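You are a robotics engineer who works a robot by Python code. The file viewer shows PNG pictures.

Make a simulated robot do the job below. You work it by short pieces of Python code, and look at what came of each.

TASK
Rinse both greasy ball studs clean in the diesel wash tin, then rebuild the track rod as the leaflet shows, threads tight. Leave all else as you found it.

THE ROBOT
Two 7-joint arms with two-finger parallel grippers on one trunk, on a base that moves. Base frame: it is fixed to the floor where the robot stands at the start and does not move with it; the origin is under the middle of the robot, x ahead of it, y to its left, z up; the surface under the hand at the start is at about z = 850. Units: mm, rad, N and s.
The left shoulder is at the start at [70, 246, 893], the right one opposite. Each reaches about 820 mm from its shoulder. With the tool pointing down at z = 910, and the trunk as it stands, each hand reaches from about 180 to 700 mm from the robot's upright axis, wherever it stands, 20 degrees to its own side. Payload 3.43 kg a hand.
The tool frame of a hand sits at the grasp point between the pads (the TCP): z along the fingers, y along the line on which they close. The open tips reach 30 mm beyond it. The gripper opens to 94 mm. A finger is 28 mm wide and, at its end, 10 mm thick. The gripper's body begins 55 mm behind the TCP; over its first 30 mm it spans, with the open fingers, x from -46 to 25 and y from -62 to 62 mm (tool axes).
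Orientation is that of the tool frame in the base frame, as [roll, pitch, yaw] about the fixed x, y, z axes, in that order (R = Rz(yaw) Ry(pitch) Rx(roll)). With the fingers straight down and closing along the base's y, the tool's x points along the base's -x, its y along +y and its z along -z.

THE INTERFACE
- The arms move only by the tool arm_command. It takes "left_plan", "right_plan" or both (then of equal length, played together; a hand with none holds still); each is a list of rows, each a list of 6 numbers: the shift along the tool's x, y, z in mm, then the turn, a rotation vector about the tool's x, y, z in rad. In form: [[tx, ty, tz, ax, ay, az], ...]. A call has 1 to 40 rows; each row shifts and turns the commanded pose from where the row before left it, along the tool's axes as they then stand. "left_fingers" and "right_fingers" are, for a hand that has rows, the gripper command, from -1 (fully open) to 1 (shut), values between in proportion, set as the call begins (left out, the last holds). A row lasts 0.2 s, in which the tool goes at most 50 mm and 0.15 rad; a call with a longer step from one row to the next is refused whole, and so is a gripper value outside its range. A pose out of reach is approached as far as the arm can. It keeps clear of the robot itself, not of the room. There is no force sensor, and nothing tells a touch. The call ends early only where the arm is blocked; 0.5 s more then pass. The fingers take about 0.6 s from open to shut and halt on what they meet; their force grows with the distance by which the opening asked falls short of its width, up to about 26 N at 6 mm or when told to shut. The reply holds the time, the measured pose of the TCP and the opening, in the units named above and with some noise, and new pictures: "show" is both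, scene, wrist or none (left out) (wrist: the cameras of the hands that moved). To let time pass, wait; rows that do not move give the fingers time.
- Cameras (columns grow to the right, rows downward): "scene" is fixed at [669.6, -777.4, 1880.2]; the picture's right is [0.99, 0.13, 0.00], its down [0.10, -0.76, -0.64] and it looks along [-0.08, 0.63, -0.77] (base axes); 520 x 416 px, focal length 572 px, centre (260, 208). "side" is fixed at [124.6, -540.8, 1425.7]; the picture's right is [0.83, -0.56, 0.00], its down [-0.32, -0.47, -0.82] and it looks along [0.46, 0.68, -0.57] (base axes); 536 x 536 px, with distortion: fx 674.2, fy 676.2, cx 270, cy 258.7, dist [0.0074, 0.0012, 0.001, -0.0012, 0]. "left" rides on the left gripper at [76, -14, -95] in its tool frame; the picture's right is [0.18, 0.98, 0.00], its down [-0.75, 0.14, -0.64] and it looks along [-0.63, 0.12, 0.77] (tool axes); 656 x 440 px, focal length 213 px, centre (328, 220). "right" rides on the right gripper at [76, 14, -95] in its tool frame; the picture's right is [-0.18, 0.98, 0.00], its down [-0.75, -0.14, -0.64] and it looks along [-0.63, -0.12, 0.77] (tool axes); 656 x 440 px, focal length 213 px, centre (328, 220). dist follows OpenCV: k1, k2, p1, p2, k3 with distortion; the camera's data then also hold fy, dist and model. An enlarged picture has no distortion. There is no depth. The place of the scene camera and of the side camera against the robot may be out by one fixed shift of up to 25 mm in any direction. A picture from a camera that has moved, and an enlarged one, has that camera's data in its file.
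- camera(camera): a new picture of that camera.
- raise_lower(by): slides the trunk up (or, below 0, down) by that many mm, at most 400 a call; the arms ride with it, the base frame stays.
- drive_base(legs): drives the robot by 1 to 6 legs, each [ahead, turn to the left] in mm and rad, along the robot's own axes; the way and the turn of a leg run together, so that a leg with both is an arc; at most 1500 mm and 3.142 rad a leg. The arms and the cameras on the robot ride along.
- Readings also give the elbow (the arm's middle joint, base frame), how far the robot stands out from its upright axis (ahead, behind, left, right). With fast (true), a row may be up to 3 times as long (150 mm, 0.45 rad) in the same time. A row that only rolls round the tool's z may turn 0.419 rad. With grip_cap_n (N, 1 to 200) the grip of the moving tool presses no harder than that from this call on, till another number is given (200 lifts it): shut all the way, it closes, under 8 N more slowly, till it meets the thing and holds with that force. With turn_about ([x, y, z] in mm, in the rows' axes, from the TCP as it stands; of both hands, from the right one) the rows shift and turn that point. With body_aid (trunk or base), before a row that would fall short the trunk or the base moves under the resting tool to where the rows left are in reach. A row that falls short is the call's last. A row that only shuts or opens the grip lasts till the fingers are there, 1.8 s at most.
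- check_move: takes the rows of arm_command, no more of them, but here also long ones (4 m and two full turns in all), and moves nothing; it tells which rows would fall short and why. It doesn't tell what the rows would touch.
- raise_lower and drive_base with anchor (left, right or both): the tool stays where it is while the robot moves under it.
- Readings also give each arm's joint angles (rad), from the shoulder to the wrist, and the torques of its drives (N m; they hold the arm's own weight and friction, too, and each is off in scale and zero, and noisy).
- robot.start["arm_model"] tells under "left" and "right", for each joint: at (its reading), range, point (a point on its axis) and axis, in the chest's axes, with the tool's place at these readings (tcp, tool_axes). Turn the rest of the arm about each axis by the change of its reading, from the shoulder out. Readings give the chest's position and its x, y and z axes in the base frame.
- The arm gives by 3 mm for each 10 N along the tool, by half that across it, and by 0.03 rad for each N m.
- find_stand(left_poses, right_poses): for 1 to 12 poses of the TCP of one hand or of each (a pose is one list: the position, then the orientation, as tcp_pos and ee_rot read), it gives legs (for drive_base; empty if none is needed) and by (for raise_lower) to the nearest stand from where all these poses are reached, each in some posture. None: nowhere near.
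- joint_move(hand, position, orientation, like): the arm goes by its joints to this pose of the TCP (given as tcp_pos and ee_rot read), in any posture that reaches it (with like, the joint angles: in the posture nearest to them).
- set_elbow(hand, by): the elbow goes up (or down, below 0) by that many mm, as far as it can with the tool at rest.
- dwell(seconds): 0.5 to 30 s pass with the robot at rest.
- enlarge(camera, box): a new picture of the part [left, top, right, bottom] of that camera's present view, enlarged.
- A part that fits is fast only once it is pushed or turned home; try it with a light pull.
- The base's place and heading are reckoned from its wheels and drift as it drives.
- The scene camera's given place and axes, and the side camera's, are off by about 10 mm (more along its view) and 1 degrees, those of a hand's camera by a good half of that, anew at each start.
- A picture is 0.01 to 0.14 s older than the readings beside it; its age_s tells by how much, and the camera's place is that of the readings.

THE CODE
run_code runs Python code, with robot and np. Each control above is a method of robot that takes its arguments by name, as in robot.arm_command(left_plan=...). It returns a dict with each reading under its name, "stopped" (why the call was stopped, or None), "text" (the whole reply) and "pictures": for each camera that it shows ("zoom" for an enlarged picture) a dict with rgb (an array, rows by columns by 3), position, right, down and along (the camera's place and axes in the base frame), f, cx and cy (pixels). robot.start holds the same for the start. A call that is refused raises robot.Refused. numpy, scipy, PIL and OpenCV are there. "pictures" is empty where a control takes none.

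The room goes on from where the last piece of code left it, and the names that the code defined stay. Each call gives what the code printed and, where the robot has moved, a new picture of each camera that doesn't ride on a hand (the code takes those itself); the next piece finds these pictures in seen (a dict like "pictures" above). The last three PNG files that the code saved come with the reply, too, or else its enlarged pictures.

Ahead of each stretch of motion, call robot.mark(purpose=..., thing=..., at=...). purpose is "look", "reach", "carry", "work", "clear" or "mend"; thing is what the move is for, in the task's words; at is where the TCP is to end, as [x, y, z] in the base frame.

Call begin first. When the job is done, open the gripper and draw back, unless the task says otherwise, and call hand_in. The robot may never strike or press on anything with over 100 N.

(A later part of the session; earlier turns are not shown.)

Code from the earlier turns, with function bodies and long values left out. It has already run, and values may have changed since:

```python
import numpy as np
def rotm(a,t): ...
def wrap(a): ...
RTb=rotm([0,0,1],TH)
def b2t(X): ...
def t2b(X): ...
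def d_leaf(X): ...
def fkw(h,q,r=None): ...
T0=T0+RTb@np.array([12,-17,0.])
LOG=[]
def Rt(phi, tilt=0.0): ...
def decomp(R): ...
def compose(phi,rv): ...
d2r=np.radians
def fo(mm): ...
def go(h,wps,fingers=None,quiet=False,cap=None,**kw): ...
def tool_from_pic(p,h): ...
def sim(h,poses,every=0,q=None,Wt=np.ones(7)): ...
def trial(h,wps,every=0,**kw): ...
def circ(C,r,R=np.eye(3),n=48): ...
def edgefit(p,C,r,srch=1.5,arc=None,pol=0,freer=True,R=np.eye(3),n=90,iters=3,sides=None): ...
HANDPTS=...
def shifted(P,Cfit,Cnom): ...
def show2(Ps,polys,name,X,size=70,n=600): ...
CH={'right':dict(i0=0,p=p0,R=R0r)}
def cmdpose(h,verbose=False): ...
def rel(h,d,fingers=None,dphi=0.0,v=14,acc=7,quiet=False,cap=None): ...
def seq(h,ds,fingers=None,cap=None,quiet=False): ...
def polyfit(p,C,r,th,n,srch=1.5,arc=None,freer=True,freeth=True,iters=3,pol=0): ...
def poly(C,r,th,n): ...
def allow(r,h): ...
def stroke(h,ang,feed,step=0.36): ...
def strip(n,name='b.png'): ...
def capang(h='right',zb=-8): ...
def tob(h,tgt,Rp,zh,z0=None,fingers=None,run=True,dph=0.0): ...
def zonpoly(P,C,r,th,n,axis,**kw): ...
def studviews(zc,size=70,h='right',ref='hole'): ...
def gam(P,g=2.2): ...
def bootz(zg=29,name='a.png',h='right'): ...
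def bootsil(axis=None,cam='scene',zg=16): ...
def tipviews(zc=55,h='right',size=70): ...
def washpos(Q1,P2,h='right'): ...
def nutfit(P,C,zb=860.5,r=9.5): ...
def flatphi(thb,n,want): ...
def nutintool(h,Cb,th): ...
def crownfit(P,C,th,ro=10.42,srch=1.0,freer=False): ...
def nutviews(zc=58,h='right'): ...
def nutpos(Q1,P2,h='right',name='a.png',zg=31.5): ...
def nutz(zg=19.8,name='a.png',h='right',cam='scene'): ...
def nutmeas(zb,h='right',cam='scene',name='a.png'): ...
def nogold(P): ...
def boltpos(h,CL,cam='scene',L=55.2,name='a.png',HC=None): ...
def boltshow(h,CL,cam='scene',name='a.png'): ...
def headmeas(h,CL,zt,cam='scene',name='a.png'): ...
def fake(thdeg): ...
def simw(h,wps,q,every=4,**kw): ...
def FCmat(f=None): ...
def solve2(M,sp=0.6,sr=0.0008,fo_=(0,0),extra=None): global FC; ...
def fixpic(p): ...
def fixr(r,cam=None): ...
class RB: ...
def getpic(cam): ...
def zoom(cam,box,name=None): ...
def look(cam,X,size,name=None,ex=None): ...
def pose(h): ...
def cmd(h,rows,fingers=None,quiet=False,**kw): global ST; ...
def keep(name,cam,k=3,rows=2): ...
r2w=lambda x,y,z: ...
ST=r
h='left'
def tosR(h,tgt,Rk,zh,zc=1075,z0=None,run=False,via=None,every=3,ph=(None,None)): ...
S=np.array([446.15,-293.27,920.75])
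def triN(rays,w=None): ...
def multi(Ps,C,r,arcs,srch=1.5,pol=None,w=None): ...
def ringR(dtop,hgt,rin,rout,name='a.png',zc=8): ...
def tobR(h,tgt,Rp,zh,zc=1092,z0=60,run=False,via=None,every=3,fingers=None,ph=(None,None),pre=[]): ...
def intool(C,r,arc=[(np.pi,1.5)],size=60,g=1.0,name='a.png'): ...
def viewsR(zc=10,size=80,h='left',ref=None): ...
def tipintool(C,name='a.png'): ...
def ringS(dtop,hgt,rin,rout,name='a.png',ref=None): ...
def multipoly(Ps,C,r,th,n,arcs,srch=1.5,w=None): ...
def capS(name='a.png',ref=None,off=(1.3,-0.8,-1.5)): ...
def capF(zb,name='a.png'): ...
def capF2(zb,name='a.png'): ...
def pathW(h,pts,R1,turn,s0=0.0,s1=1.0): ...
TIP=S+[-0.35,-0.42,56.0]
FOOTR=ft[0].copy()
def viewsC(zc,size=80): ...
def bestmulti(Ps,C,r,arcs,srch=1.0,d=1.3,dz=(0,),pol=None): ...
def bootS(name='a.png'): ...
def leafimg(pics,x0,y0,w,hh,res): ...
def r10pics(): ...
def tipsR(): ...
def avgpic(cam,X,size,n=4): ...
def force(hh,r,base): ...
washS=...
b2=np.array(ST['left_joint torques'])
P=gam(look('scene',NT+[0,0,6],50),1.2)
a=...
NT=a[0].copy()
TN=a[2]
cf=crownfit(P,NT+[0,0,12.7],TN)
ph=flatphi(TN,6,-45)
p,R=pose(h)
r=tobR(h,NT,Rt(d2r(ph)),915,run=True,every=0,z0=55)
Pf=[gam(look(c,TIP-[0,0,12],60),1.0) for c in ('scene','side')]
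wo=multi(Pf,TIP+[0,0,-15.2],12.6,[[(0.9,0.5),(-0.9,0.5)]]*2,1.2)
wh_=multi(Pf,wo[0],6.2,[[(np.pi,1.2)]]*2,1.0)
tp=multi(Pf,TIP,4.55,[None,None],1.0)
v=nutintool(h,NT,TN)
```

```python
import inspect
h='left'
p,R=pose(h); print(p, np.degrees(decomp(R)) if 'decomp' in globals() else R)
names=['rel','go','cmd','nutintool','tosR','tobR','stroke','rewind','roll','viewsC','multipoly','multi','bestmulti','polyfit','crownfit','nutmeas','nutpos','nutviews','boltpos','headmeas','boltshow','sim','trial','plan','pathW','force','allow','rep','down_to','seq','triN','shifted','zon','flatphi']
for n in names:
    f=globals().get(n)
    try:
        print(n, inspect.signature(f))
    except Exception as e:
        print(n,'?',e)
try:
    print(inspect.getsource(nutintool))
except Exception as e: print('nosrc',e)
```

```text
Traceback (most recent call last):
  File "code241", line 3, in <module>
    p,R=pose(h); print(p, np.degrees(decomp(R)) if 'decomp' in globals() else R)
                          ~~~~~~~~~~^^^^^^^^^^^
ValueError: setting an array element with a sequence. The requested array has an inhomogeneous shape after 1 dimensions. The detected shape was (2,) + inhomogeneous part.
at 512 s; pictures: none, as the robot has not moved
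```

```python
import inspect
h='left'
p,R=pose(h); print(p, decomp(R))
names=['rel','go','cmd','nutintool','tosR','tobR','stroke','rewind','roll','viewsC','multipoly','multi','bestmulti','polyfit','crownfit','nutmeas','nutpos','nutviews','boltpos','headmeas','boltshow','sim','trial','plan','pathW','force','allow','rep','down_to','seq','triN','shifted','zon','flatphi','virt','draw','show2','circ','poly','edgefit','intool','washS','torows','look','zoom','getpic','keep']
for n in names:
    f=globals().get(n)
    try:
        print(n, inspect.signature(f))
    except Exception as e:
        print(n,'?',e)
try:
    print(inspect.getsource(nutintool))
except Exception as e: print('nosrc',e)
```

```text
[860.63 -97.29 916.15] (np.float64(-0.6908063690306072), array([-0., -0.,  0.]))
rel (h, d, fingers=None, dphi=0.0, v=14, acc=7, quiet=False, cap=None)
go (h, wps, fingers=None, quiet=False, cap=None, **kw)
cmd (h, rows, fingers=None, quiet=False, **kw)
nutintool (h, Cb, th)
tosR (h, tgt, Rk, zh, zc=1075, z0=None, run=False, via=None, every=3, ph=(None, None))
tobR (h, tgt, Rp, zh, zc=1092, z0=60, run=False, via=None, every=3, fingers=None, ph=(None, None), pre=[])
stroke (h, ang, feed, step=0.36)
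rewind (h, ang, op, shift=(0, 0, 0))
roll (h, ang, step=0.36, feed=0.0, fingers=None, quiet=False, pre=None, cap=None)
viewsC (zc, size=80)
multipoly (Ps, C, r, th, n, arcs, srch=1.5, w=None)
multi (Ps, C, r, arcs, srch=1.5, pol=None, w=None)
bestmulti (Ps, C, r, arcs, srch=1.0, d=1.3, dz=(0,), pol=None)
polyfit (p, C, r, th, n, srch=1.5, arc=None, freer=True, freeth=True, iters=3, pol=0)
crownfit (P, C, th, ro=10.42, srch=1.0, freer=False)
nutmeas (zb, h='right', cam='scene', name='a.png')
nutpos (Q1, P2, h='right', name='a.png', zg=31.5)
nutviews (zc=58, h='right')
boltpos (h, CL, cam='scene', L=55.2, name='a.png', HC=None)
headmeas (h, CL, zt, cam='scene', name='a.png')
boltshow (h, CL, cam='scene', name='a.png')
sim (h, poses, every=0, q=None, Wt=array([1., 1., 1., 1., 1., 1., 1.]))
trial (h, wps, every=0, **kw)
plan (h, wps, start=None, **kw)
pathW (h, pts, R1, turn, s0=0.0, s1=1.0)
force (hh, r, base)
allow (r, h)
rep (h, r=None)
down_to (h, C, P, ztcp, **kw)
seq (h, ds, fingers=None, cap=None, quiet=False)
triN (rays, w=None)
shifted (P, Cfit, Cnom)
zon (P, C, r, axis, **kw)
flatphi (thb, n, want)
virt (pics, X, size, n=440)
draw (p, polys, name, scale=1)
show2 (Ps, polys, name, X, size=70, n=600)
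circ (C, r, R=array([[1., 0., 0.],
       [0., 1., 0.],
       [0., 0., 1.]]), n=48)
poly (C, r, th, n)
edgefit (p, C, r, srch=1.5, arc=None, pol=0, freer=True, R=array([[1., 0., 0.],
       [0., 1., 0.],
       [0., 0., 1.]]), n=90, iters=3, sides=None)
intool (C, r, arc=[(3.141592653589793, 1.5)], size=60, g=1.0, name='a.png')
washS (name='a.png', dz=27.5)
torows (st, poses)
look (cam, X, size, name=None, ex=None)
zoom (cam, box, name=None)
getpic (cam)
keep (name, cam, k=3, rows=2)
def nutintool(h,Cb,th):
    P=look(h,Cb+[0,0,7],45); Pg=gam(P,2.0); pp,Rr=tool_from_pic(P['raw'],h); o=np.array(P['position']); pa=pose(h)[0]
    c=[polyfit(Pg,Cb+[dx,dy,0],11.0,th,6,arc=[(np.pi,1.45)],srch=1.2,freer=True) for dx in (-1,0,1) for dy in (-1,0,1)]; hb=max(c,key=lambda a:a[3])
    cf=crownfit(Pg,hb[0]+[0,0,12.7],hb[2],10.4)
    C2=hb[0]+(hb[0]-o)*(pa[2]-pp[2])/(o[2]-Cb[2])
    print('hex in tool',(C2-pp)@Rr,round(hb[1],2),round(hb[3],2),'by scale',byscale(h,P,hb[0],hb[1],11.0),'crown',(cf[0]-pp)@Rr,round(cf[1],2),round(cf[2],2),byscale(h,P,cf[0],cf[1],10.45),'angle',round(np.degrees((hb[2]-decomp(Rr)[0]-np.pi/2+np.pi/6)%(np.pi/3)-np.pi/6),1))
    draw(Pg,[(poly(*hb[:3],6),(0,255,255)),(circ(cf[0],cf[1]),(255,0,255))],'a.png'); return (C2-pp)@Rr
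at 512 s; pictures: none, as the robot has not moved
```

```python
print(v, NT)
robot.mark(purpose='reach',thing='castle nut (right end)',at=[860.2,-99.0,890.5])
p,R=pose(h); d=R@[v[0],v[1]+0.3,0]; d[2]=890.5-p[2]; print(d)
rel(h,d,dphi=d2r(-3.2))
v2=nutintool(h,NT,TN)
```

```text
[ 0.04 -1.51 55.26] [860.19 -99.06 860.9 ]
[ -0.8   -0.91 -25.65]
t=513.3 left p=[858.72 -98.42 888.04] tab=[471.3  31.2 888. ] phi=-36.3 tilt=[-0.04  0.11] open=36.7 q=[ 2.24  0.73 -0.2   1.62 -0.37 -0.6   0.15] psi=15 clr=(97, 78) chestz=1248.72 tq=[12.01 -7.46  2.54 -4.36 -0.09  0.01  0.  ] stop=None
hex in tool [ 1.01  0.16 27.37] 10.88 0.95 by scale [ 0.28  0.3  28.7 ] crown [ 1.18  0.11 14.63] 10.4 1.0 [ 0.84  0.18 15.18] angle 0.1
at 513 s; pictures: scene, side, a.png
```

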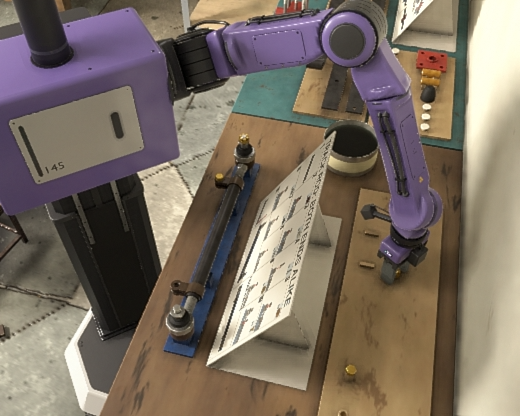

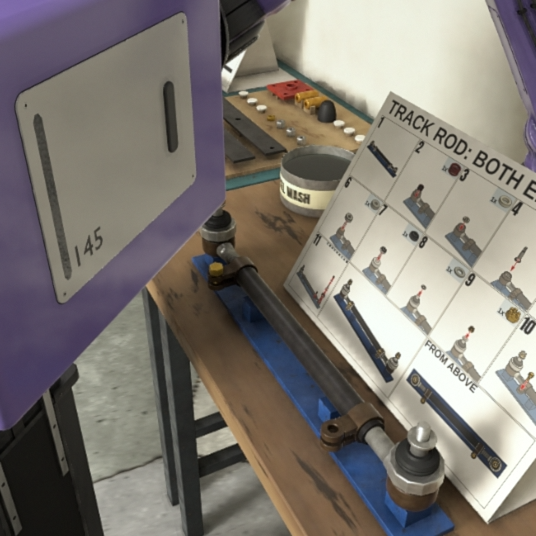

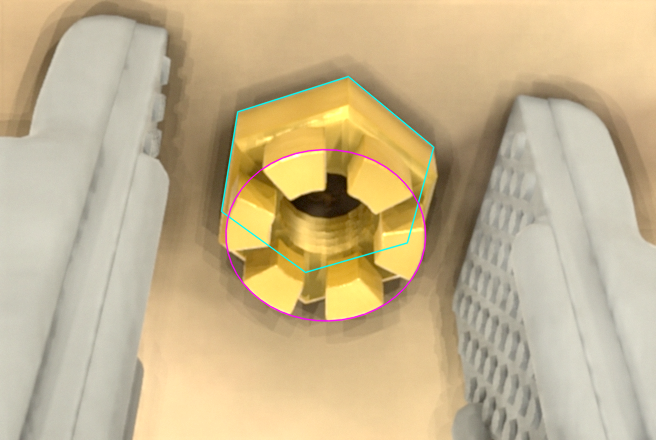

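```python
print(pose(h)[0], cmdpose(h,True)[0])
a,Ra=tool_from_pic(getpic(h),h); print(a, ST[h+'_tcp_pos'], fkw(h,ST[h+'_joint angles'])[0])
for l in LOG[-3:]: print(l[0],len(l[1]),np.sum(l[1],axis=0),l[3][h+'_tcp_pos'],l[3][h+'_joint torques'])
print(len(LOG)-CH[h]['i0'])
```

```text
actual-cmd [ 0.04  0.78 -0.93] [ 0.5   2.4  -1.72]
[859.35 -98.99 888.27] [859.31 -99.77 889.2 ]
[859.97 -99.57 888.23] [858.72, -98.42, 888.04] [859.36 -98.99 888.55]
left 1 [0 0 0 0 0 0] [443.6, -292.11, 985.74] [11.31, 4.77, 0.88, -4.27, -0.02, -0.11, 0.03]
left 24 [-125.12  509.58   73.06   -0.      0.     -0.47] [860.14, -97.97, 916.04] [11.92, -7.99, 2.12, -4.05, -0.19, -0.06, 0.02]
left 4 [ 0.01 -1.2  25.65  0.    0.    0.06] [858.72, -98.42, 888.04] [12.01, -7.46, 2.54, -4.36, -0.09, 0.01, 0.0]
10
at 513 s; pictures: none, as the robot has not moved
```

```python
print(force(h,ST,np.array(LOG[-2][3][h+'_joint torques'])))
p,R=pose(h)
seq(h,[R@[0.6,0.3,0]+np.array([0,0,2.4])],quiet=True)
cmd(h,[[0,0,0,0,0,0]],1)
v2=nutintool(h,NT,TN); print(pose(h)[0],cmdpose(h)[0])
```

```text
(array([ 0.1, -0.7, -0.2]), array([0.6, 0.6, 1.4]), 1.7)
t=514.3 left p=[859.08 -99.84 890.64] tab=[471.8  29.9 890.6] phi=-36.3 tilt=[-0.04  0.11] open=24.3 q=[ 2.25  0.73 -0.21  1.62 -0.37 -0.6   0.15] psi=15 clr=(97, 78) chestz=1248.72 tq=[12.26 -7.12  2.27 -4.33 -0.09 -0.13  0.06] stop=None
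hex in tool [ 0.49 -0.31 29.49] 11.0 0.95 by scale [ 0.44 -0.3  29.6 ] crown [ 0.43 -0.31 16.94] 10.4 1.0 [ 0.1  -0.25 17.49] angle 0.2
[859.06 -99.44 890.39] [859.07 -99.28 891.41]
at 514 s; pictures: scene, side, a.png
```

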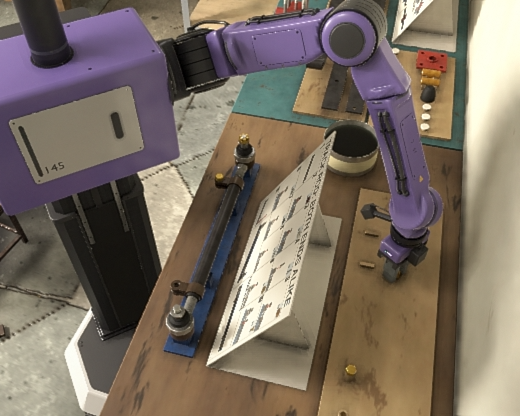

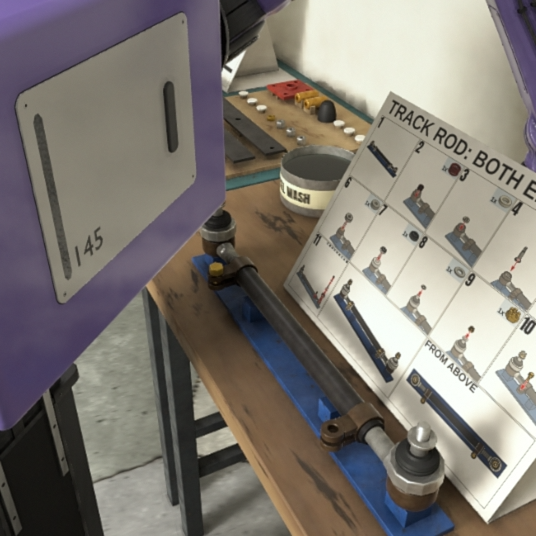

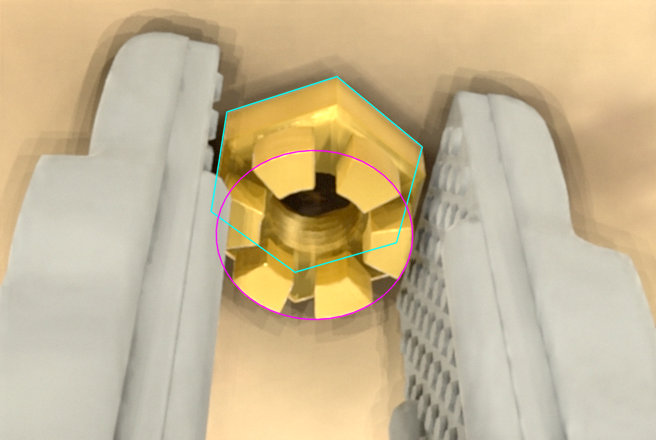

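```python
tgt=TIP+np.array([-1.6,1.0,0]); Rk=Rt(d2r(-12)); print(TIP)
tosR(h,tgt,Rk,TIP[2]+38,zc=1094,z0=60,run=False)
```

```text
[ 445.8  -293.69  976.75]
  sim 0 [472.  30. 901.] psi 15 [ 2.29  0.72 -0.23  1.64 -0.37 -0.61  0.16] (100, 79) err 0.0
  sim 3 [462. -18. 975.] psi 16 [ 2.45  0.58 -0.22  1.7  -0.27 -0.76  0.28] (76, 88) err 0.0
  sim 6 [ 442. -126. 1028.] psi 14 [ 2.41  0.38 -0.04  1.58 -0.1  -0.95  0.5 ] (48, 109) err 0.0
  sim 9 [ 417. -234. 1078.] psi 12 [ 2.31  0.2   0.1   1.31  0.08 -1.2   0.72] (51, 134) err 0.0
  sim 12 [ 345. -331. 1092.] psi 8 [ 2.21 -0.02  0.2   1.1   0.22 -1.33  1.  ] (56, 206) err 0.0
  sim 15 [ 227. -333. 1093.] psi 2 [ 2.42 -0.19  0.28  1.42  0.26 -1.16  1.21] (35, 324) err 0.0
  sim 18 [ 134. -257. 1073.] psi -2 [ 2.7  -0.25  0.41  1.9   0.28 -0.87  1.28] (95, 416) err 0.0
  sim 21 [  82. -209. 1024.] psi -4 [ 2.75 -0.32  0.51  2.12  0.29 -0.61  1.3 ] (118, 469) err 0.0
  sim 22 [  82. -209. 1015.] psi -4 [ 2.72 -0.33  0.5   2.12  0.28 -0.58  1.29] (113, 469) err 0.0
  worst clear [26, 79] limit margin 0.07
  23 rows; every row is in reach
at 514 s; pictures: scene, side
```

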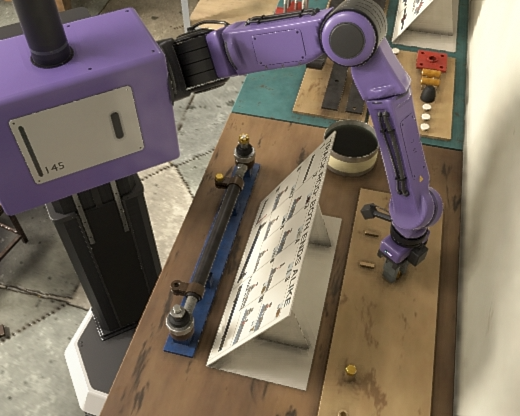

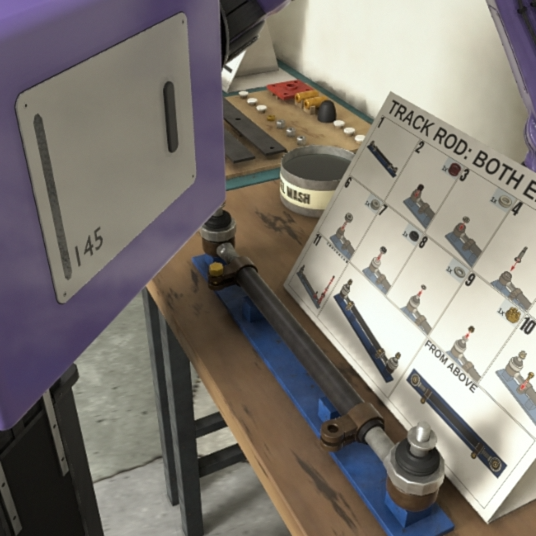

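```python
tosR(h,tgt,Rk,TIP[2]+38,zc=1094,z0=60,run=False,every=1)
```

```text
  sim 0 [472.  30. 901.] psi 15 [ 2.29  0.72 -0.23  1.64 -0.37 -0.61  0.16] (100, 79) err 0.0
  sim 1 [472.  30. 924.] psi 16 [ 2.37  0.7  -0.26  1.68 -0.35 -0.65  0.17] (107, 79) err 0.0
  sim 2 [469.  17. 956.] psi 17 [ 2.46  0.66 -0.28  1.71 -0.32 -0.71  0.2 ] (90, 82) err 0.0
  sim 3 [462. -18. 975.] psi 16 [ 2.45  0.58 -0.22  1.7  -0.27 -0.76  0.28] (76, 88) err 0.0
  sim 4 [456. -54. 993.] psi 16 [ 2.44  0.51 -0.16  1.68 -0.21 -0.82  0.35] (63, 95) err 0.0
  sim 5 [ 449.  -90. 1010.] psi 15 [ 2.43  0.45 -0.1   1.64 -0.16 -0.88  0.43] (54, 102) err 0.0
  sim 6 [ 442. -126. 1028.] psi 14 [ 2.41  0.38 -0.04  1.58 -0.1  -0.95  0.5 ] (48, 109) err 0.0
  sim 7 [ 435. -162. 1046.] psi 14 [ 2.38  0.32  0.01  1.5  -0.04 -1.03  0.57] (46, 116) err 0.0
  sim 8 [ 428. -198. 1063.] psi 13 [ 2.35  0.26  0.06  1.41  0.02 -1.11  0.64] (49, 123) err 0.0
  sim 9 [ 417. -234. 1078.] psi 12 [ 2.31  0.2   0.1   1.31  0.08 -1.2   0.72] (51, 134) err 0.0
  sim 10 [ 394. -267. 1084.] psi 11 [ 2.28  0.12  0.14  1.25  0.13 -1.24  0.81] (44, 157) err 0.0
  sim 11 [ 370. -299. 1088.] psi 9 [ 2.25  0.05  0.17  1.18  0.17 -1.28  0.91] (44, 181) err 0.0
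  sim 12 [ 345. -331. 1092.] psi 8 [ 2.21 -0.02  0.2   1.1   0.22 -1.33  1.  ] (56, 206) err 0.0
  sim 13 [ 307. -342. 1094.] psi 6 [ 2.26 -0.09  0.22  1.16  0.24 -1.3   1.09] (36, 244) err 0.0
  sim 14 [ 267. -339. 1094.] psi 4 [ 2.34 -0.14  0.24  1.29  0.25 -1.22  1.15] (26, 284) err 0.0
  sim 15 [ 227. -333. 1093.] psi 2 [ 2.42 -0.19  0.28  1.42  0.26 -1.16  1.21] (35, 324) err 0.0
  sim 16 [ 194. -311. 1087.] psi 1 [ 2.52 -0.21  0.31  1.59  0.27 -1.06  1.24] (50, 357) err 0.0
  sim 17 [ 164. -284. 1080.] psi -1 [ 2.62 -0.23  0.35  1.75  0.27 -0.96  1.26] (72, 387) err 0.0
  sim 18 [ 134. -257. 1073.] psi -2 [ 2.7  -0.25  0.41  1.9   0.28 -0.87  1.28] (95, 416) err 0.0
  sim 19 [ 105. -230. 1065.] psi -3 [ 2.78 -0.26  0.47  2.03  0.29 -0.78  1.31] (118, 446) err 0.0
  sim 20 [  83. -211. 1047.] psi -4 [ 2.81 -0.29  0.52  2.12  0.3  -0.69  1.33] (128, 468) err 0.0
  sim 21 [  82. -209. 1024.] psi -4 [ 2.75 -0.32  0.51  2.12  0.29 -0.61  1.3 ] (118, 469) err 0.0
  sim 22 [  82. -209. 1015.] psi -4 [ 2.72 -0.33  0.5   2.12  0.28 -0.58  1.29] (113, 469) err 0.0
  worst clear [26, 79] limit margin 0.07
  23 rows; every row is in reach
at 514 s; pictures: scene, side
```

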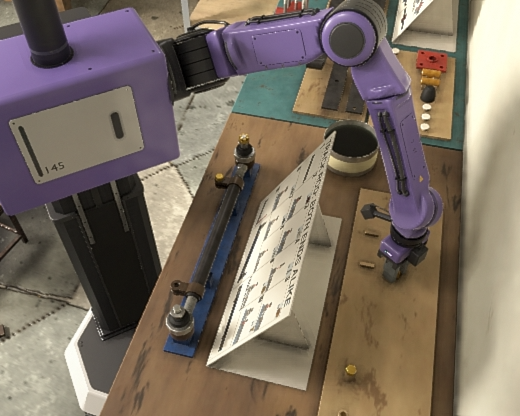

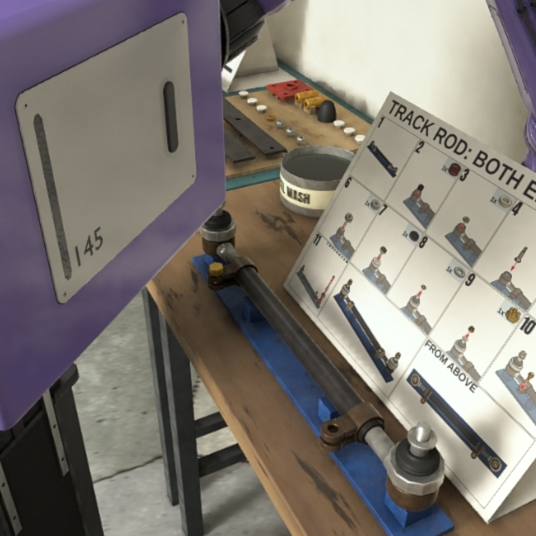

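```python
def clear_detail(h,q):
    p,R,P=fkw(h,q,None); s=np.linspace(0,1,10)[:,None]
    pts=[p+R@np.array(a) for a,_ in HANDPTS]; rad=[b for _,b in HANDPTS]; nm=[str(a) for a,_ in HANDPTS]
    pts+=list(P[4]+(P[5]-P[4])*s); rad+=[45]*10; nm+=['fore%d'%i for i in range(10)]
    T=(np.array(pts)-T0)@RTb; d=d_leaf(T)-np.array(rad); i=np.argsort(d)[:3]; return [(nm[k],rad[k],round(d[k])) for k in i]
print(clear_detail(h,np.array([2.34,-0.14,0.24,1.29,0.25,-1.22,1.15])))
def routeR(h,tgt,Rk,zh,zc,z0,w1,w2,run=False,every=0):
    p,R=cmdpose(h); T=b2t(p); f0,rv0=decomp(R); f1,rv1=decomp(Rk); f1=f0+wrap(f1-f0)
    Rm=lambda s: compose(f0+(f1-f0)*s,rv0+(rv1-rv0)*s)
    wps=[(np.r_[p[:2],p[2]+z0],None),(t2b([max(420,T[0]-50),min(T[1]-60,-230),zc-15]),Rm(0.2)),(t2b([335,w1,zc]),Rm(0.45)),(t2b([220,w2,zc]),Rm(0.7)),(np.r_[tgt[:2],zh+45],Rk),(np.r_[tgt[:2],zh],Rk)]
    trial(h,wps,every,blend=15)
    if run: return go(h,wps,blend=15,vend=10)
routeR(h,tgt,Rk,TIP[2]+38,1094,60,-352,-348)
routeR(h,tgt,Rk,TIP[2]+38,1100,60,-348,-345)
```

```text
[('[0, 40, 20]', 12, 28), ('[0, 40, -10]', 12, 30), ('[0, 40, -40]', 12, 38)]
  sim 22 [  82. -209. 1015.] psi -4 [ 2.72 -0.33  0.5   2.12  0.28 -0.58  1.29] (113, 469) err 0.0
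  worst clear [36, 79] limit margin 0.07
  23 rows; every row is in reach
  sim 22 [  82. -209. 1015.] psi -4 [ 2.72 -0.33  0.5   2.12  0.29 -0.58  1.29] (113, 469) err 0.0
  worst clear [33, 79] limit margin 0.07
  23 rows; every row is in reach
at 514 s; pictures: scene, side
```

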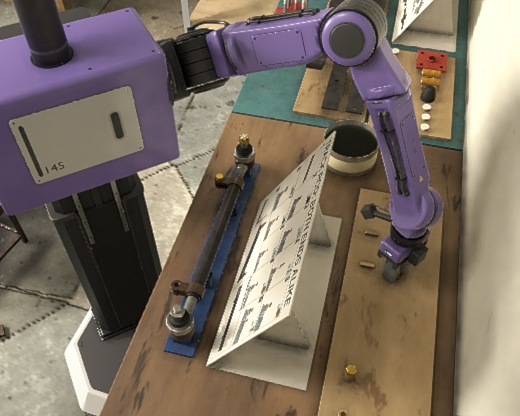

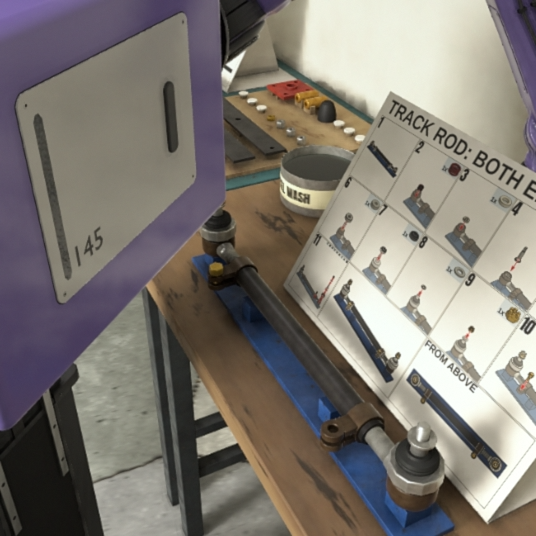

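```python
robot.mark(purpose='carry',thing='castle nut (right end)',at=[float(tgt[0]),float(tgt[1]),float(TIP[2]+25)])
routeR(h,tgt,Rk,TIP[2]+38,1094,60,-348,-342,run=True)
p,R=pose(h); print('tcp',p-TIP,'cmd',cmdpose(h,True)[0]-TIP)
Ps=viewsC(p[2]-S[2]-30,65)
th=decomp(R)[0]+np.pi/2
C=p+R@[0.4,-0.3,29.7]+np.array([1.5,-1.2,-0.7])
show2(Ps,[(poly(C,11,th,6),(0,255,255)),(circ(C+[0,0,12.7],10.42),(255,0,255)),(circ(TIP,4.55),(0,255,0))],'a.png',C-[0,0,3],55,600)
```

```text
sim 22 [  82. -209. 1015.] psi -4 [ 2.72 -0.33  0.5   2.12  0.28 -0.58  1.29] (113, 469) err 0.0
  worst clear [31, 79] limit margin 0.07
  23 rows; every row is in reach
t=519.7 left p=[ 443.61 -291.81 1014.64] tab=[  81.2 -208.6 1014.6] phi=-11.9 tilt=[-0.32  0.17] open=24.3 q=[ 2.64 -0.2   0.55  2.12 -0.06 -0.58  1.57] psi=6 clr=(113, 443) chestz=1249.42 tq=[ 9.95  4.1   0.73 -4.9  -0.08 -0.05  0.08] stop=None
actual-cmd [-0.79  0.71 -0.32] [-4.18  3.09  0.62]
tcp [-2.39  1.78 37.8 ] cmd [-1.6   1.07 38.12]
ref fit [-3.07  0.84  0.  ] 0.78
at 520 s; pictures: scene, side, a.png
```

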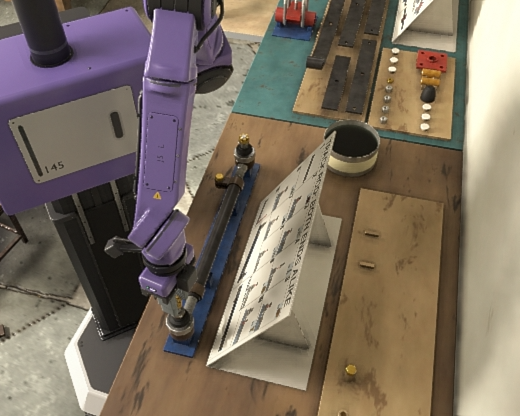

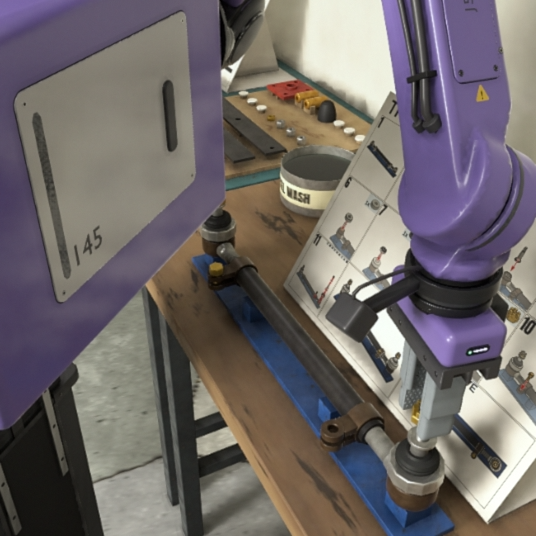

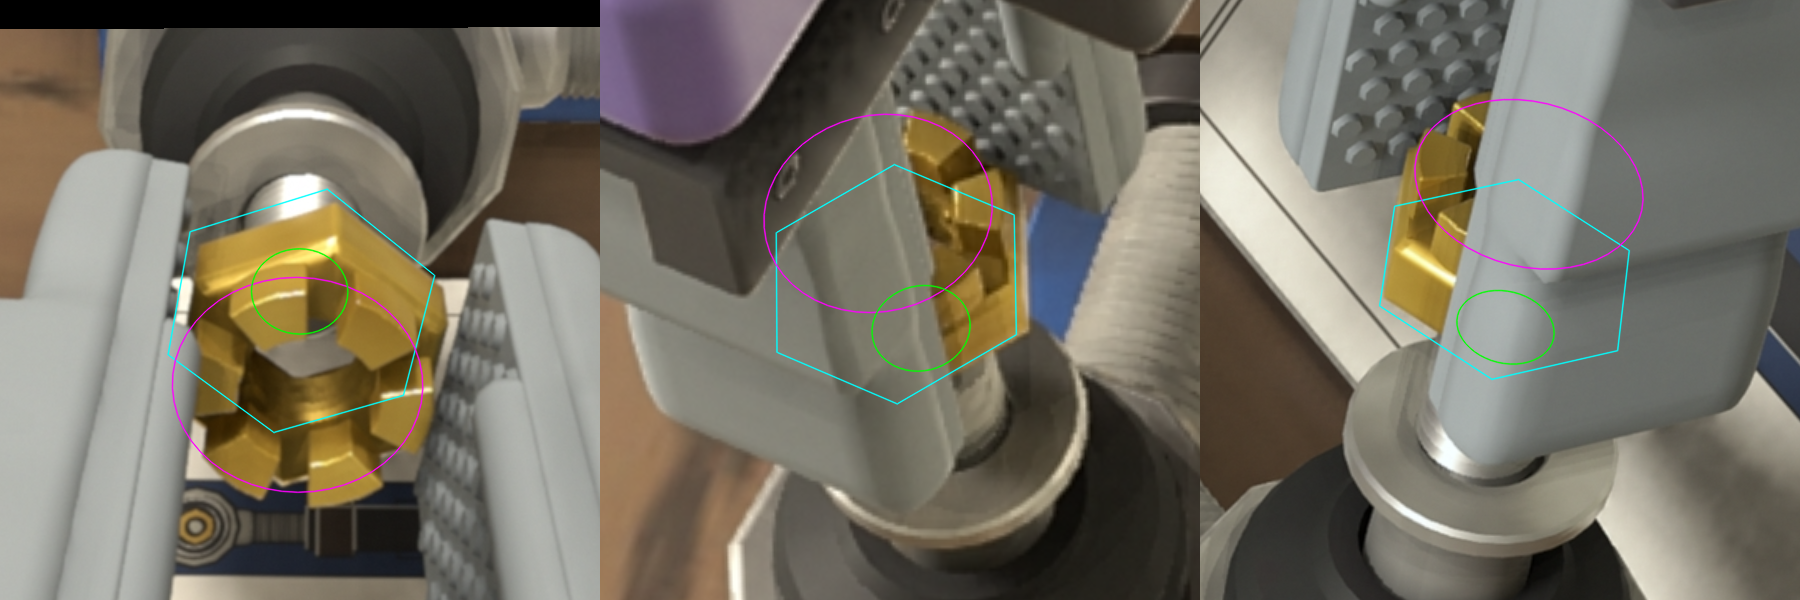

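```python
def nutS(zg=29.7,name='a.png',th=None):
    p,R=pose(h); th=decomp(R)[0]+np.pi/2 if th is None else th
    Ps=viewsC(p[2]-S[2]-zg,65); G=[gam(Ps[0],1.3),gam(Ps[1],1.2),gam(Ps[2],1.2)]
    C=np.r_[TIP[:2],p[2]-0.7-zg]
    hb=max((polyfit(G[0],C+[dx,dy,0],11.0,th,6,arc=[(np.pi,1.0)],srch=1.0,freer=False) for dx in (-1,0,1) for dy in (-1,0,1)),key=lambda a:a[3])
    cf=crownfit(G[0],hb[0]+[0,0,12.7],hb[2],srch=0.8)
    W=TIP-[0,0,15.05]
    wf=max((edgefit(G[0],W+[dx,dy,0],12.6,arc=[(np.pi,1.3)],srch=0.8,freer=False) for dx in (-1,0,1) for dy in (-1,0,1)),key=lambda a:a[2])
    print('hand: hex',hb[0]-TIP,round(hb[3],2),'ang',round(np.degrees((hb[2]-th+np.pi/6)%(np.pi/3)-np.pi/6),1),'crown',cf[0]-TIP,round(cf[2],2),'washer',wf[0]-TIP,round(wf[2],2),'tcp',p-TIP,'cmd',cmdpose(h)[0]-TIP)
    show2(G,[(poly(hb[0],11,hb[2],6),(0,255,255)),(circ(cf[0],10.42),(255,0,255)),(circ(wf[0],12.6),(0,255,0)),(circ(FOOTR,5.95),(255,255,0))],name,hb[0]-[0,0,3],55,600)
    return hb,cf,wf,G
hb,cf,wf,G=nutS()
print(FOOTR-TIP)
```

```text
ref fit [-3.09  0.82  0.  ] 0.91
hand: hex [-0.04  1.03  7.4 ] 0.97 ang -1.2 crown [ 0.32  1.02 20.1 ] 0.97 washer [ -0.75   0.03 -15.05] 0.92 tcp [-2.39  1.78 37.8 ] cmd [-1.6   1.07 38.12]
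[  0.07   0.05 -18.35]
at 520 s; pictures: a.png
```

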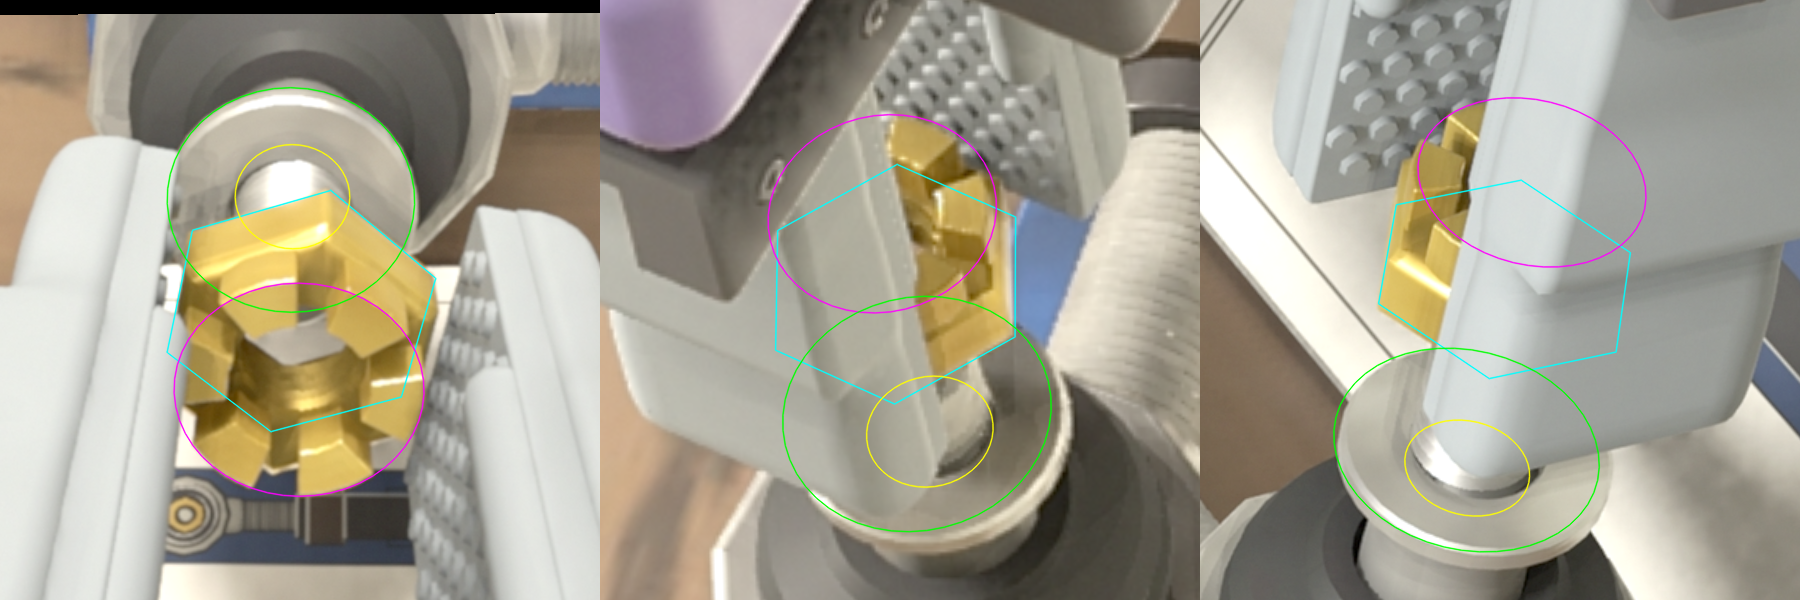

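```python
W=TIP-[0,0,15.05]
wb=bestmulti(G[1:],W,12.6,[[(0,1.3)],[(0,1.3)]],srch=0.8,d=0.8,dz=(-0.8,0,0.8)); print('washer scene+side',wb[0]-TIP,wb[1:])
wf=max((edgefit(G[0],W+[dx,dy,0],12.6,arc=[(np.pi,1.3)],srch=0.8,freer=False) for dx in (-1,0,1) for dy in (-1,0,1)),key=lambda a:a[2])
G0=shifted(G[0],wf[0],W)
p,R=pose(h); th=decomp(R)[0]+np.pi/2
C=np.r_[TIP[:2]+[0.5,1],p[2]-30.2]
hb=polyfit(G0,C,11.0,th,6,arc=[(np.pi,1.0)],srch=1.0,freer=False); print('hand hex',hb[0]-TIP,hb[3])
s1=polyfit(G[1],hb[0],11.0,hb[2],6,arc=[(1.0,0.5)],srch=1.0,freer=False,freeth=False); s1b=polyfit(G[1],hb[0],11.0,hb[2],6,arc=[(-1.0,0.5)],srch=1.0,freer=False,freeth=False)
print(s1[0]-TIP,s1[3],s1b[0]-TIP,s1b[3])
show2([G0,G[1],G[2]],[(poly(hb[0],11,hb[2],6),(0,255,255)),(circ(hb[0]+[0,0,12.7],10.42),(255,0,255)),(circ(W,12.6),(0,255,0)),(circ(W,6.2),(255,255,0))],'a.png',hb[0]-[0,0,5],50,660)
```

```text
washer scene+side [  0.41   0.07 -15.66] ([0.03, 0.03], [0.41, 0.59])
hand hex [0.62 1.02 7.6 ] 0.9736842105263158
[0.98 0.75 7.6 ] 0.3157894736842105 [-0.38  1.6   7.6 ] 0.42105263157894735
at 520 s; pictures: a.png
```

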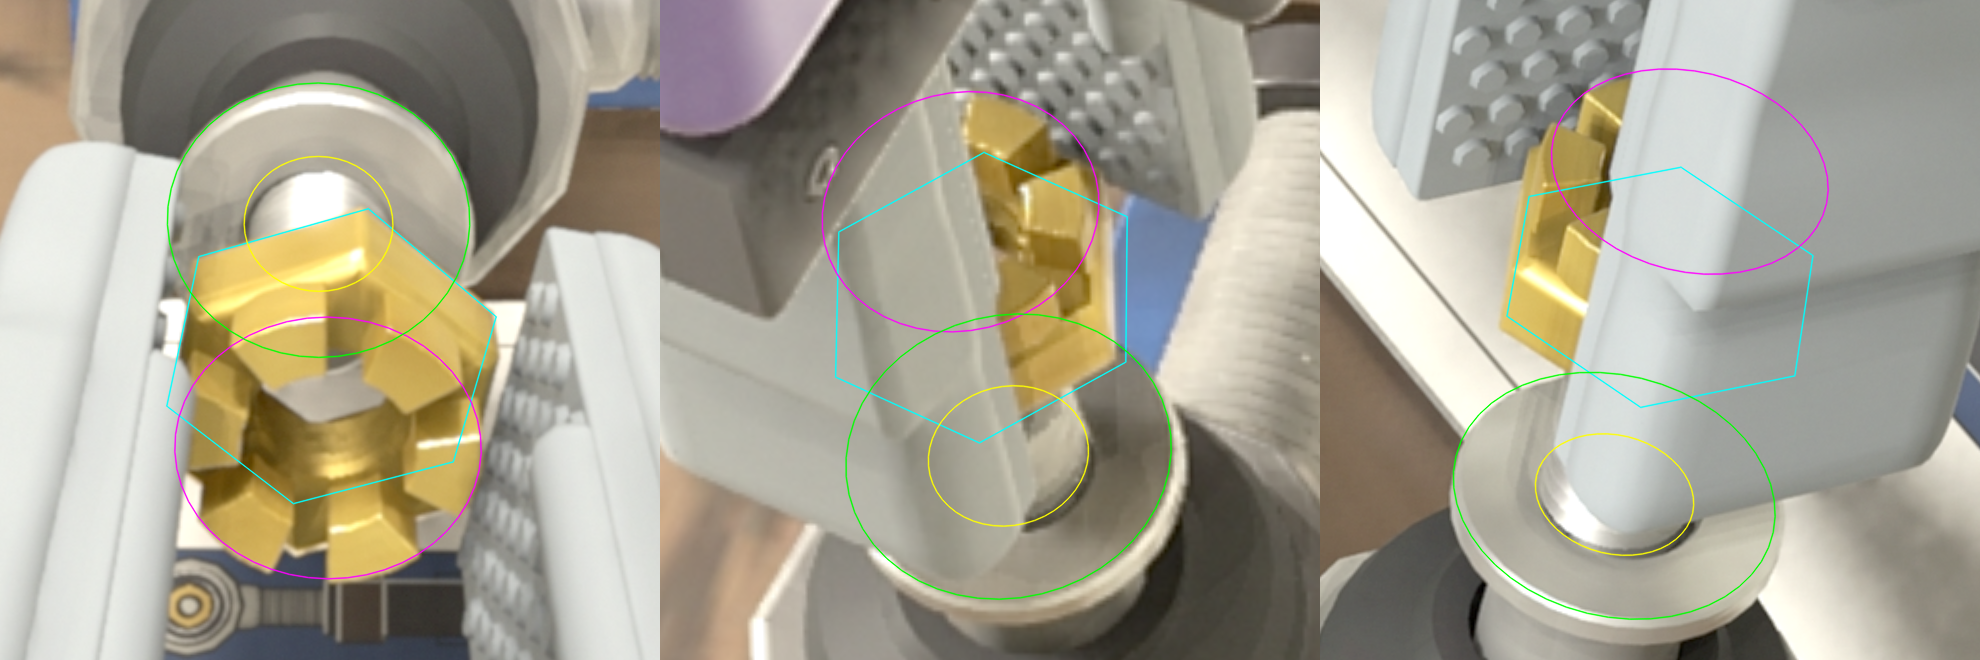

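```python
base=np.array(ST[h+'_joint torques'])
seq(h,[[0.2,-1.0,-2],[0,0,-4],[0,0,-3.5],[0,0,-2]])
print(force(h,ST,base)); cmdpose(h,True)
hb,cf,wf,G=nutS()
```

```text
t=520.8 left p=[ 445.08 -292.76 1003.15] tab=[  82.7 -209.4 1003.2] phi=-11.9 tilt=[-0.32  0.17] open=24.3 q=[ 2.61 -0.22  0.54  2.11 -0.07 -0.55  1.56] psi=6 clr=(107, 443) chestz=1249.32 tq=[10.44  4.54  0.81 -4.6  -0.15  0.08  0.02] stop=None
(array([-0. , -0.3, -0.1]), array([0.6, 0.7, 1.4]), 2.0)
actual-cmd [ 0.1   0.54 -0.43] [-2.53  3.17 -0.07]
ref fit [-1.33  1.01  0.  ] 0.76
hand: hex [-0.   -0.53 -4.13] 1.0 ang 0.3 crown [ 0.42 -0.42  8.57] 0.97 washer [  1.11  -0.47 -15.05] 0.95 tcp [-1.22  0.66 26.27] cmd [-1.33  0.13 26.7 ]
at 521 s; pictures: scene, side, a.png
```

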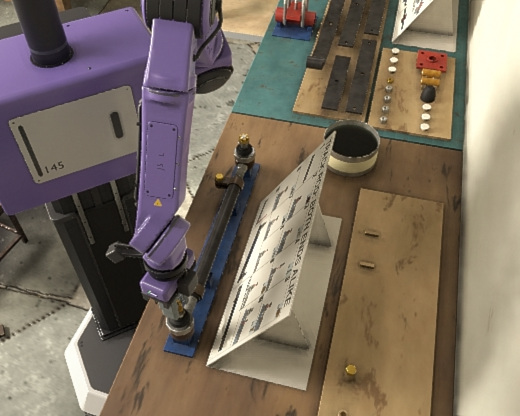

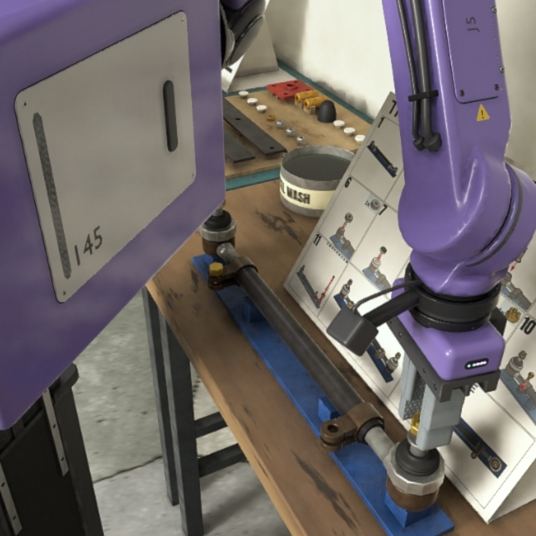

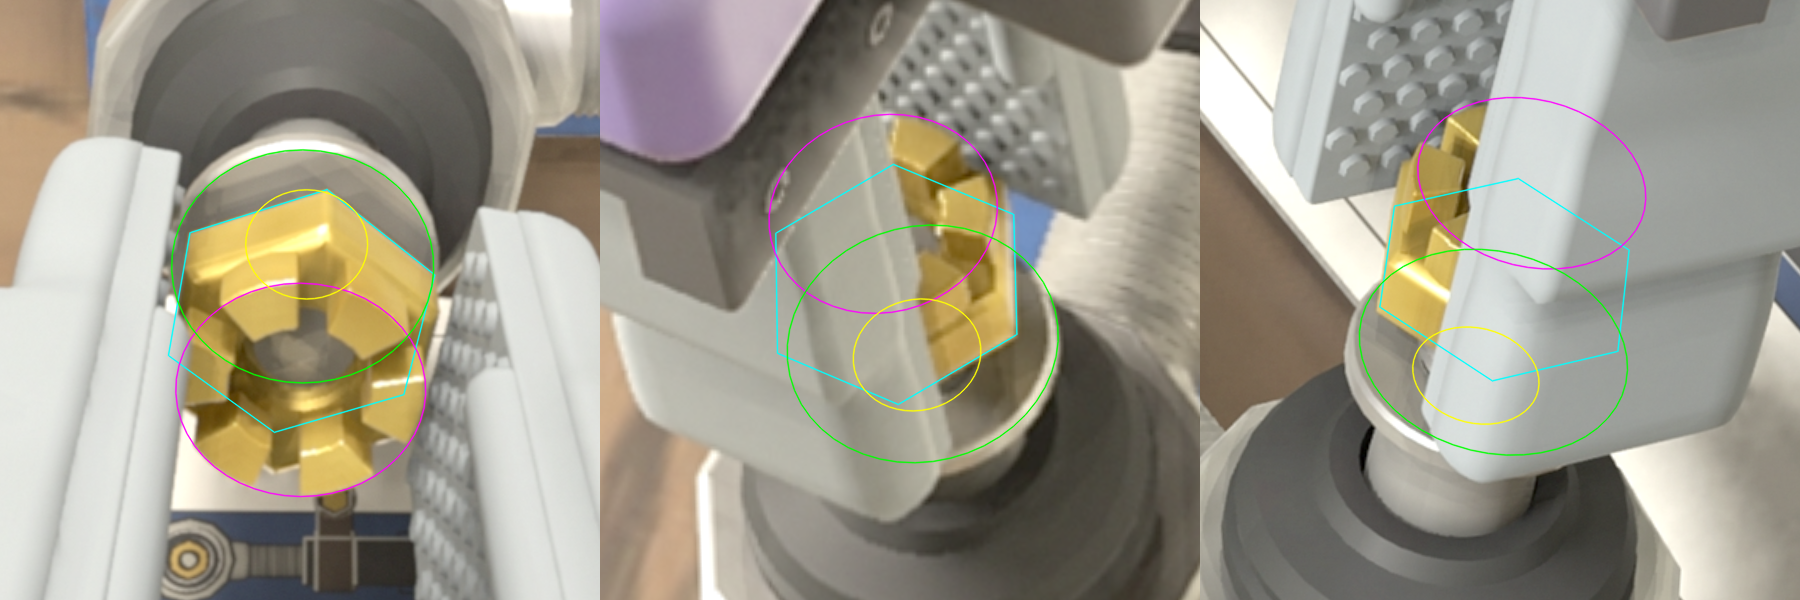

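```python
seq(h,[[0,0,-3],[0,0,-1.9]])
print(force(h,ST,base)); cmdpose(h,True)
hb,cf,wf,G=nutS(); print(allow(ST,h))
p,R=cmdpose(h)
sim(h,[(p,R@rotm([0,0,1],a)) for a in np.linspace(0,d2r(300),16)],3)
```

```text
t=521.7 left p=[ 444.94 -294.15 1000.05] tab=[  82.7 -210.8 1000. ] phi=-11.9 tilt=[-0.1  -0.12] open=24.3 q=[ 2.6  -0.23  0.53  2.11 -0.07 -0.54  1.56] psi=5 clr=(106, 444) chestz=1249.72 tq=[ 9.05  3.62  1.93 -4.61  0.2   0.41  0.04] stop=None
(array([-3.1, -1.3, -3.9]), array([0.6, 0.7, 1.4]), 1.3)
actual-cmd [0.41 0.71 1.45] [-0.04  0.07  1.07]
ref fit [-0.73  0.77  0.  ] 0.96
hand: hex [ 0.16  0.05 -7.07] 1.0 ang 0.2 crown [0.35 0.22 5.63] 0.97 washer [ -0.87  -0.03 -15.05] 0.92 tcp [-0.88  0.79 23.33] cmd [-1.29  0.08 21.89]
[5.76, -0.175]
  sim 0 [  82. -210.  999.] psi 5 [ 2.59 -0.23  0.53  2.1  -0.07 -0.54  1.56] (105, 444) err 0.0
  sim 3 [  82. -210.  999.] psi 19 [ 2.47 -0.05  0.61  2.1  -0.51 -0.64  0.9 ] (79, 385) err 0.0
  sim 6 [  82. -210.  999.] psi 36 [ 2.31  0.16  0.73  2.1  -0.82 -0.85  0.17] (86, 322) err 0.0
  sim 9 [  82. -210.  999.] psi 50 [ 2.14  0.32  0.88  2.1  -0.98 -1.07 -0.7 ] (88, 275) err 0.0
  sim 12 [  82. -210.  999.] psi 62 [ 1.98  0.43  1.02  2.1  -1.06 -1.26 -1.64] (79, 248) err 0.0
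  sim 15 [  82. -210.  999.] psi 71 [ 1.83  0.5   1.15  2.1  -1.11 -1.43 -2.61] (86, 232) err 0.0
  worst clear [77, 232] limit margin 0.17
at 522 s; pictures: scene, side, a.png
```

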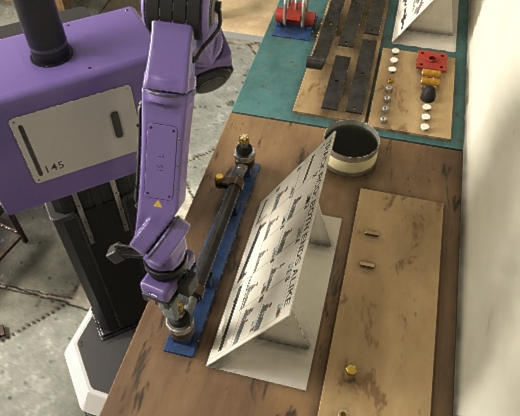

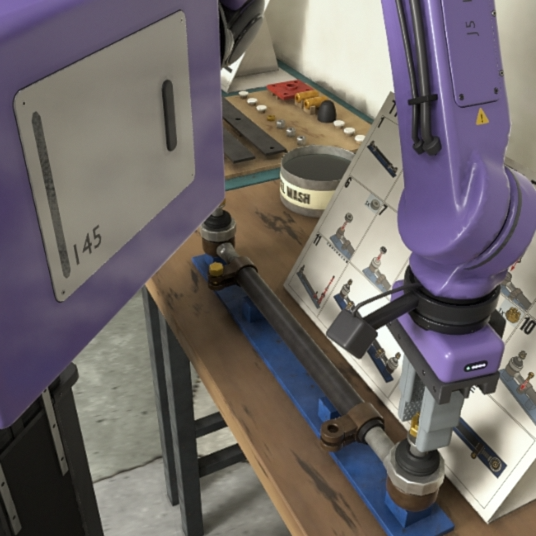

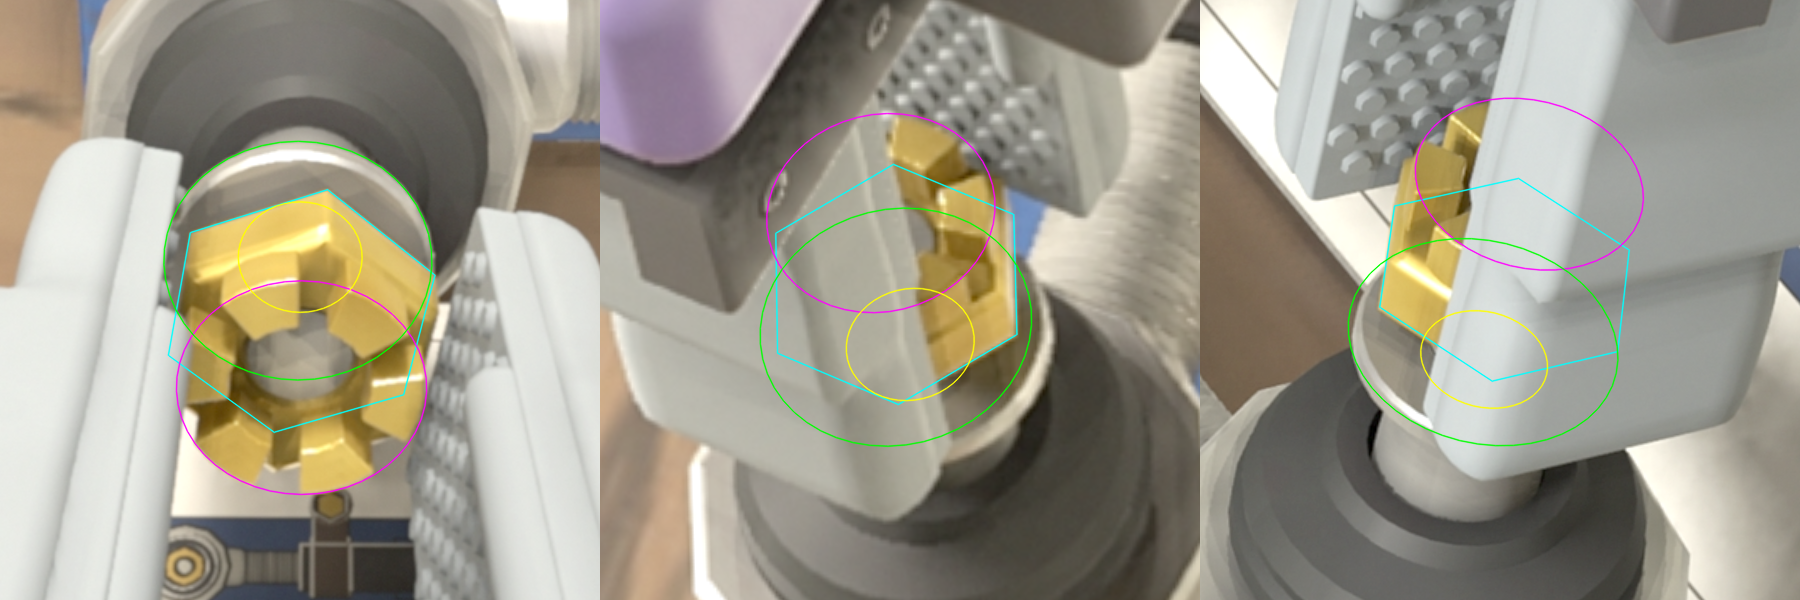

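```python
robot.mark(purpose='work',thing='castle nut (right end)',at=[float(TIP[0]),float(TIP[1]),float(TIP[2]+17)])
r=stroke(h,d2r(300),1.4); cmdpose(h,True)
hb,cf,wf,G=nutS(); print(allow(ST,h))
```

```text
t=525.9 left p=[ 445.36 -293.47  998.25] tab=[  83.1 -210.   998.2] phi=48.4 tilt=[-0.21  0.29] open=24.3 q=[ 1.84  0.5   1.15  2.11 -1.11 -1.42 -2.61] psi=71 clr=(87, 233) chestz=1248.12 tq=[10.91 -0.43  6.53 -0.94 -0.18  0.    0.02] stop=None
actual-cmd [-0.42  0.75  1.22] [-4.08  0.01  5.94]
ref fit [-2.18  0.12  0.  ] 0.82
hand: hex [ 0.29  0.15 -8.58] 1.0 ang 0.5 crown [0.57 0.41 4.12] 0.83 washer [ -0.21  -1.39 -15.05] 0.89 tcp [-1.61  0.77 21.82] cmd [-1.18  0.02 20.6 ]
[0.524, -5.585]
at 526 s; pictures: scene, side, a.png
```

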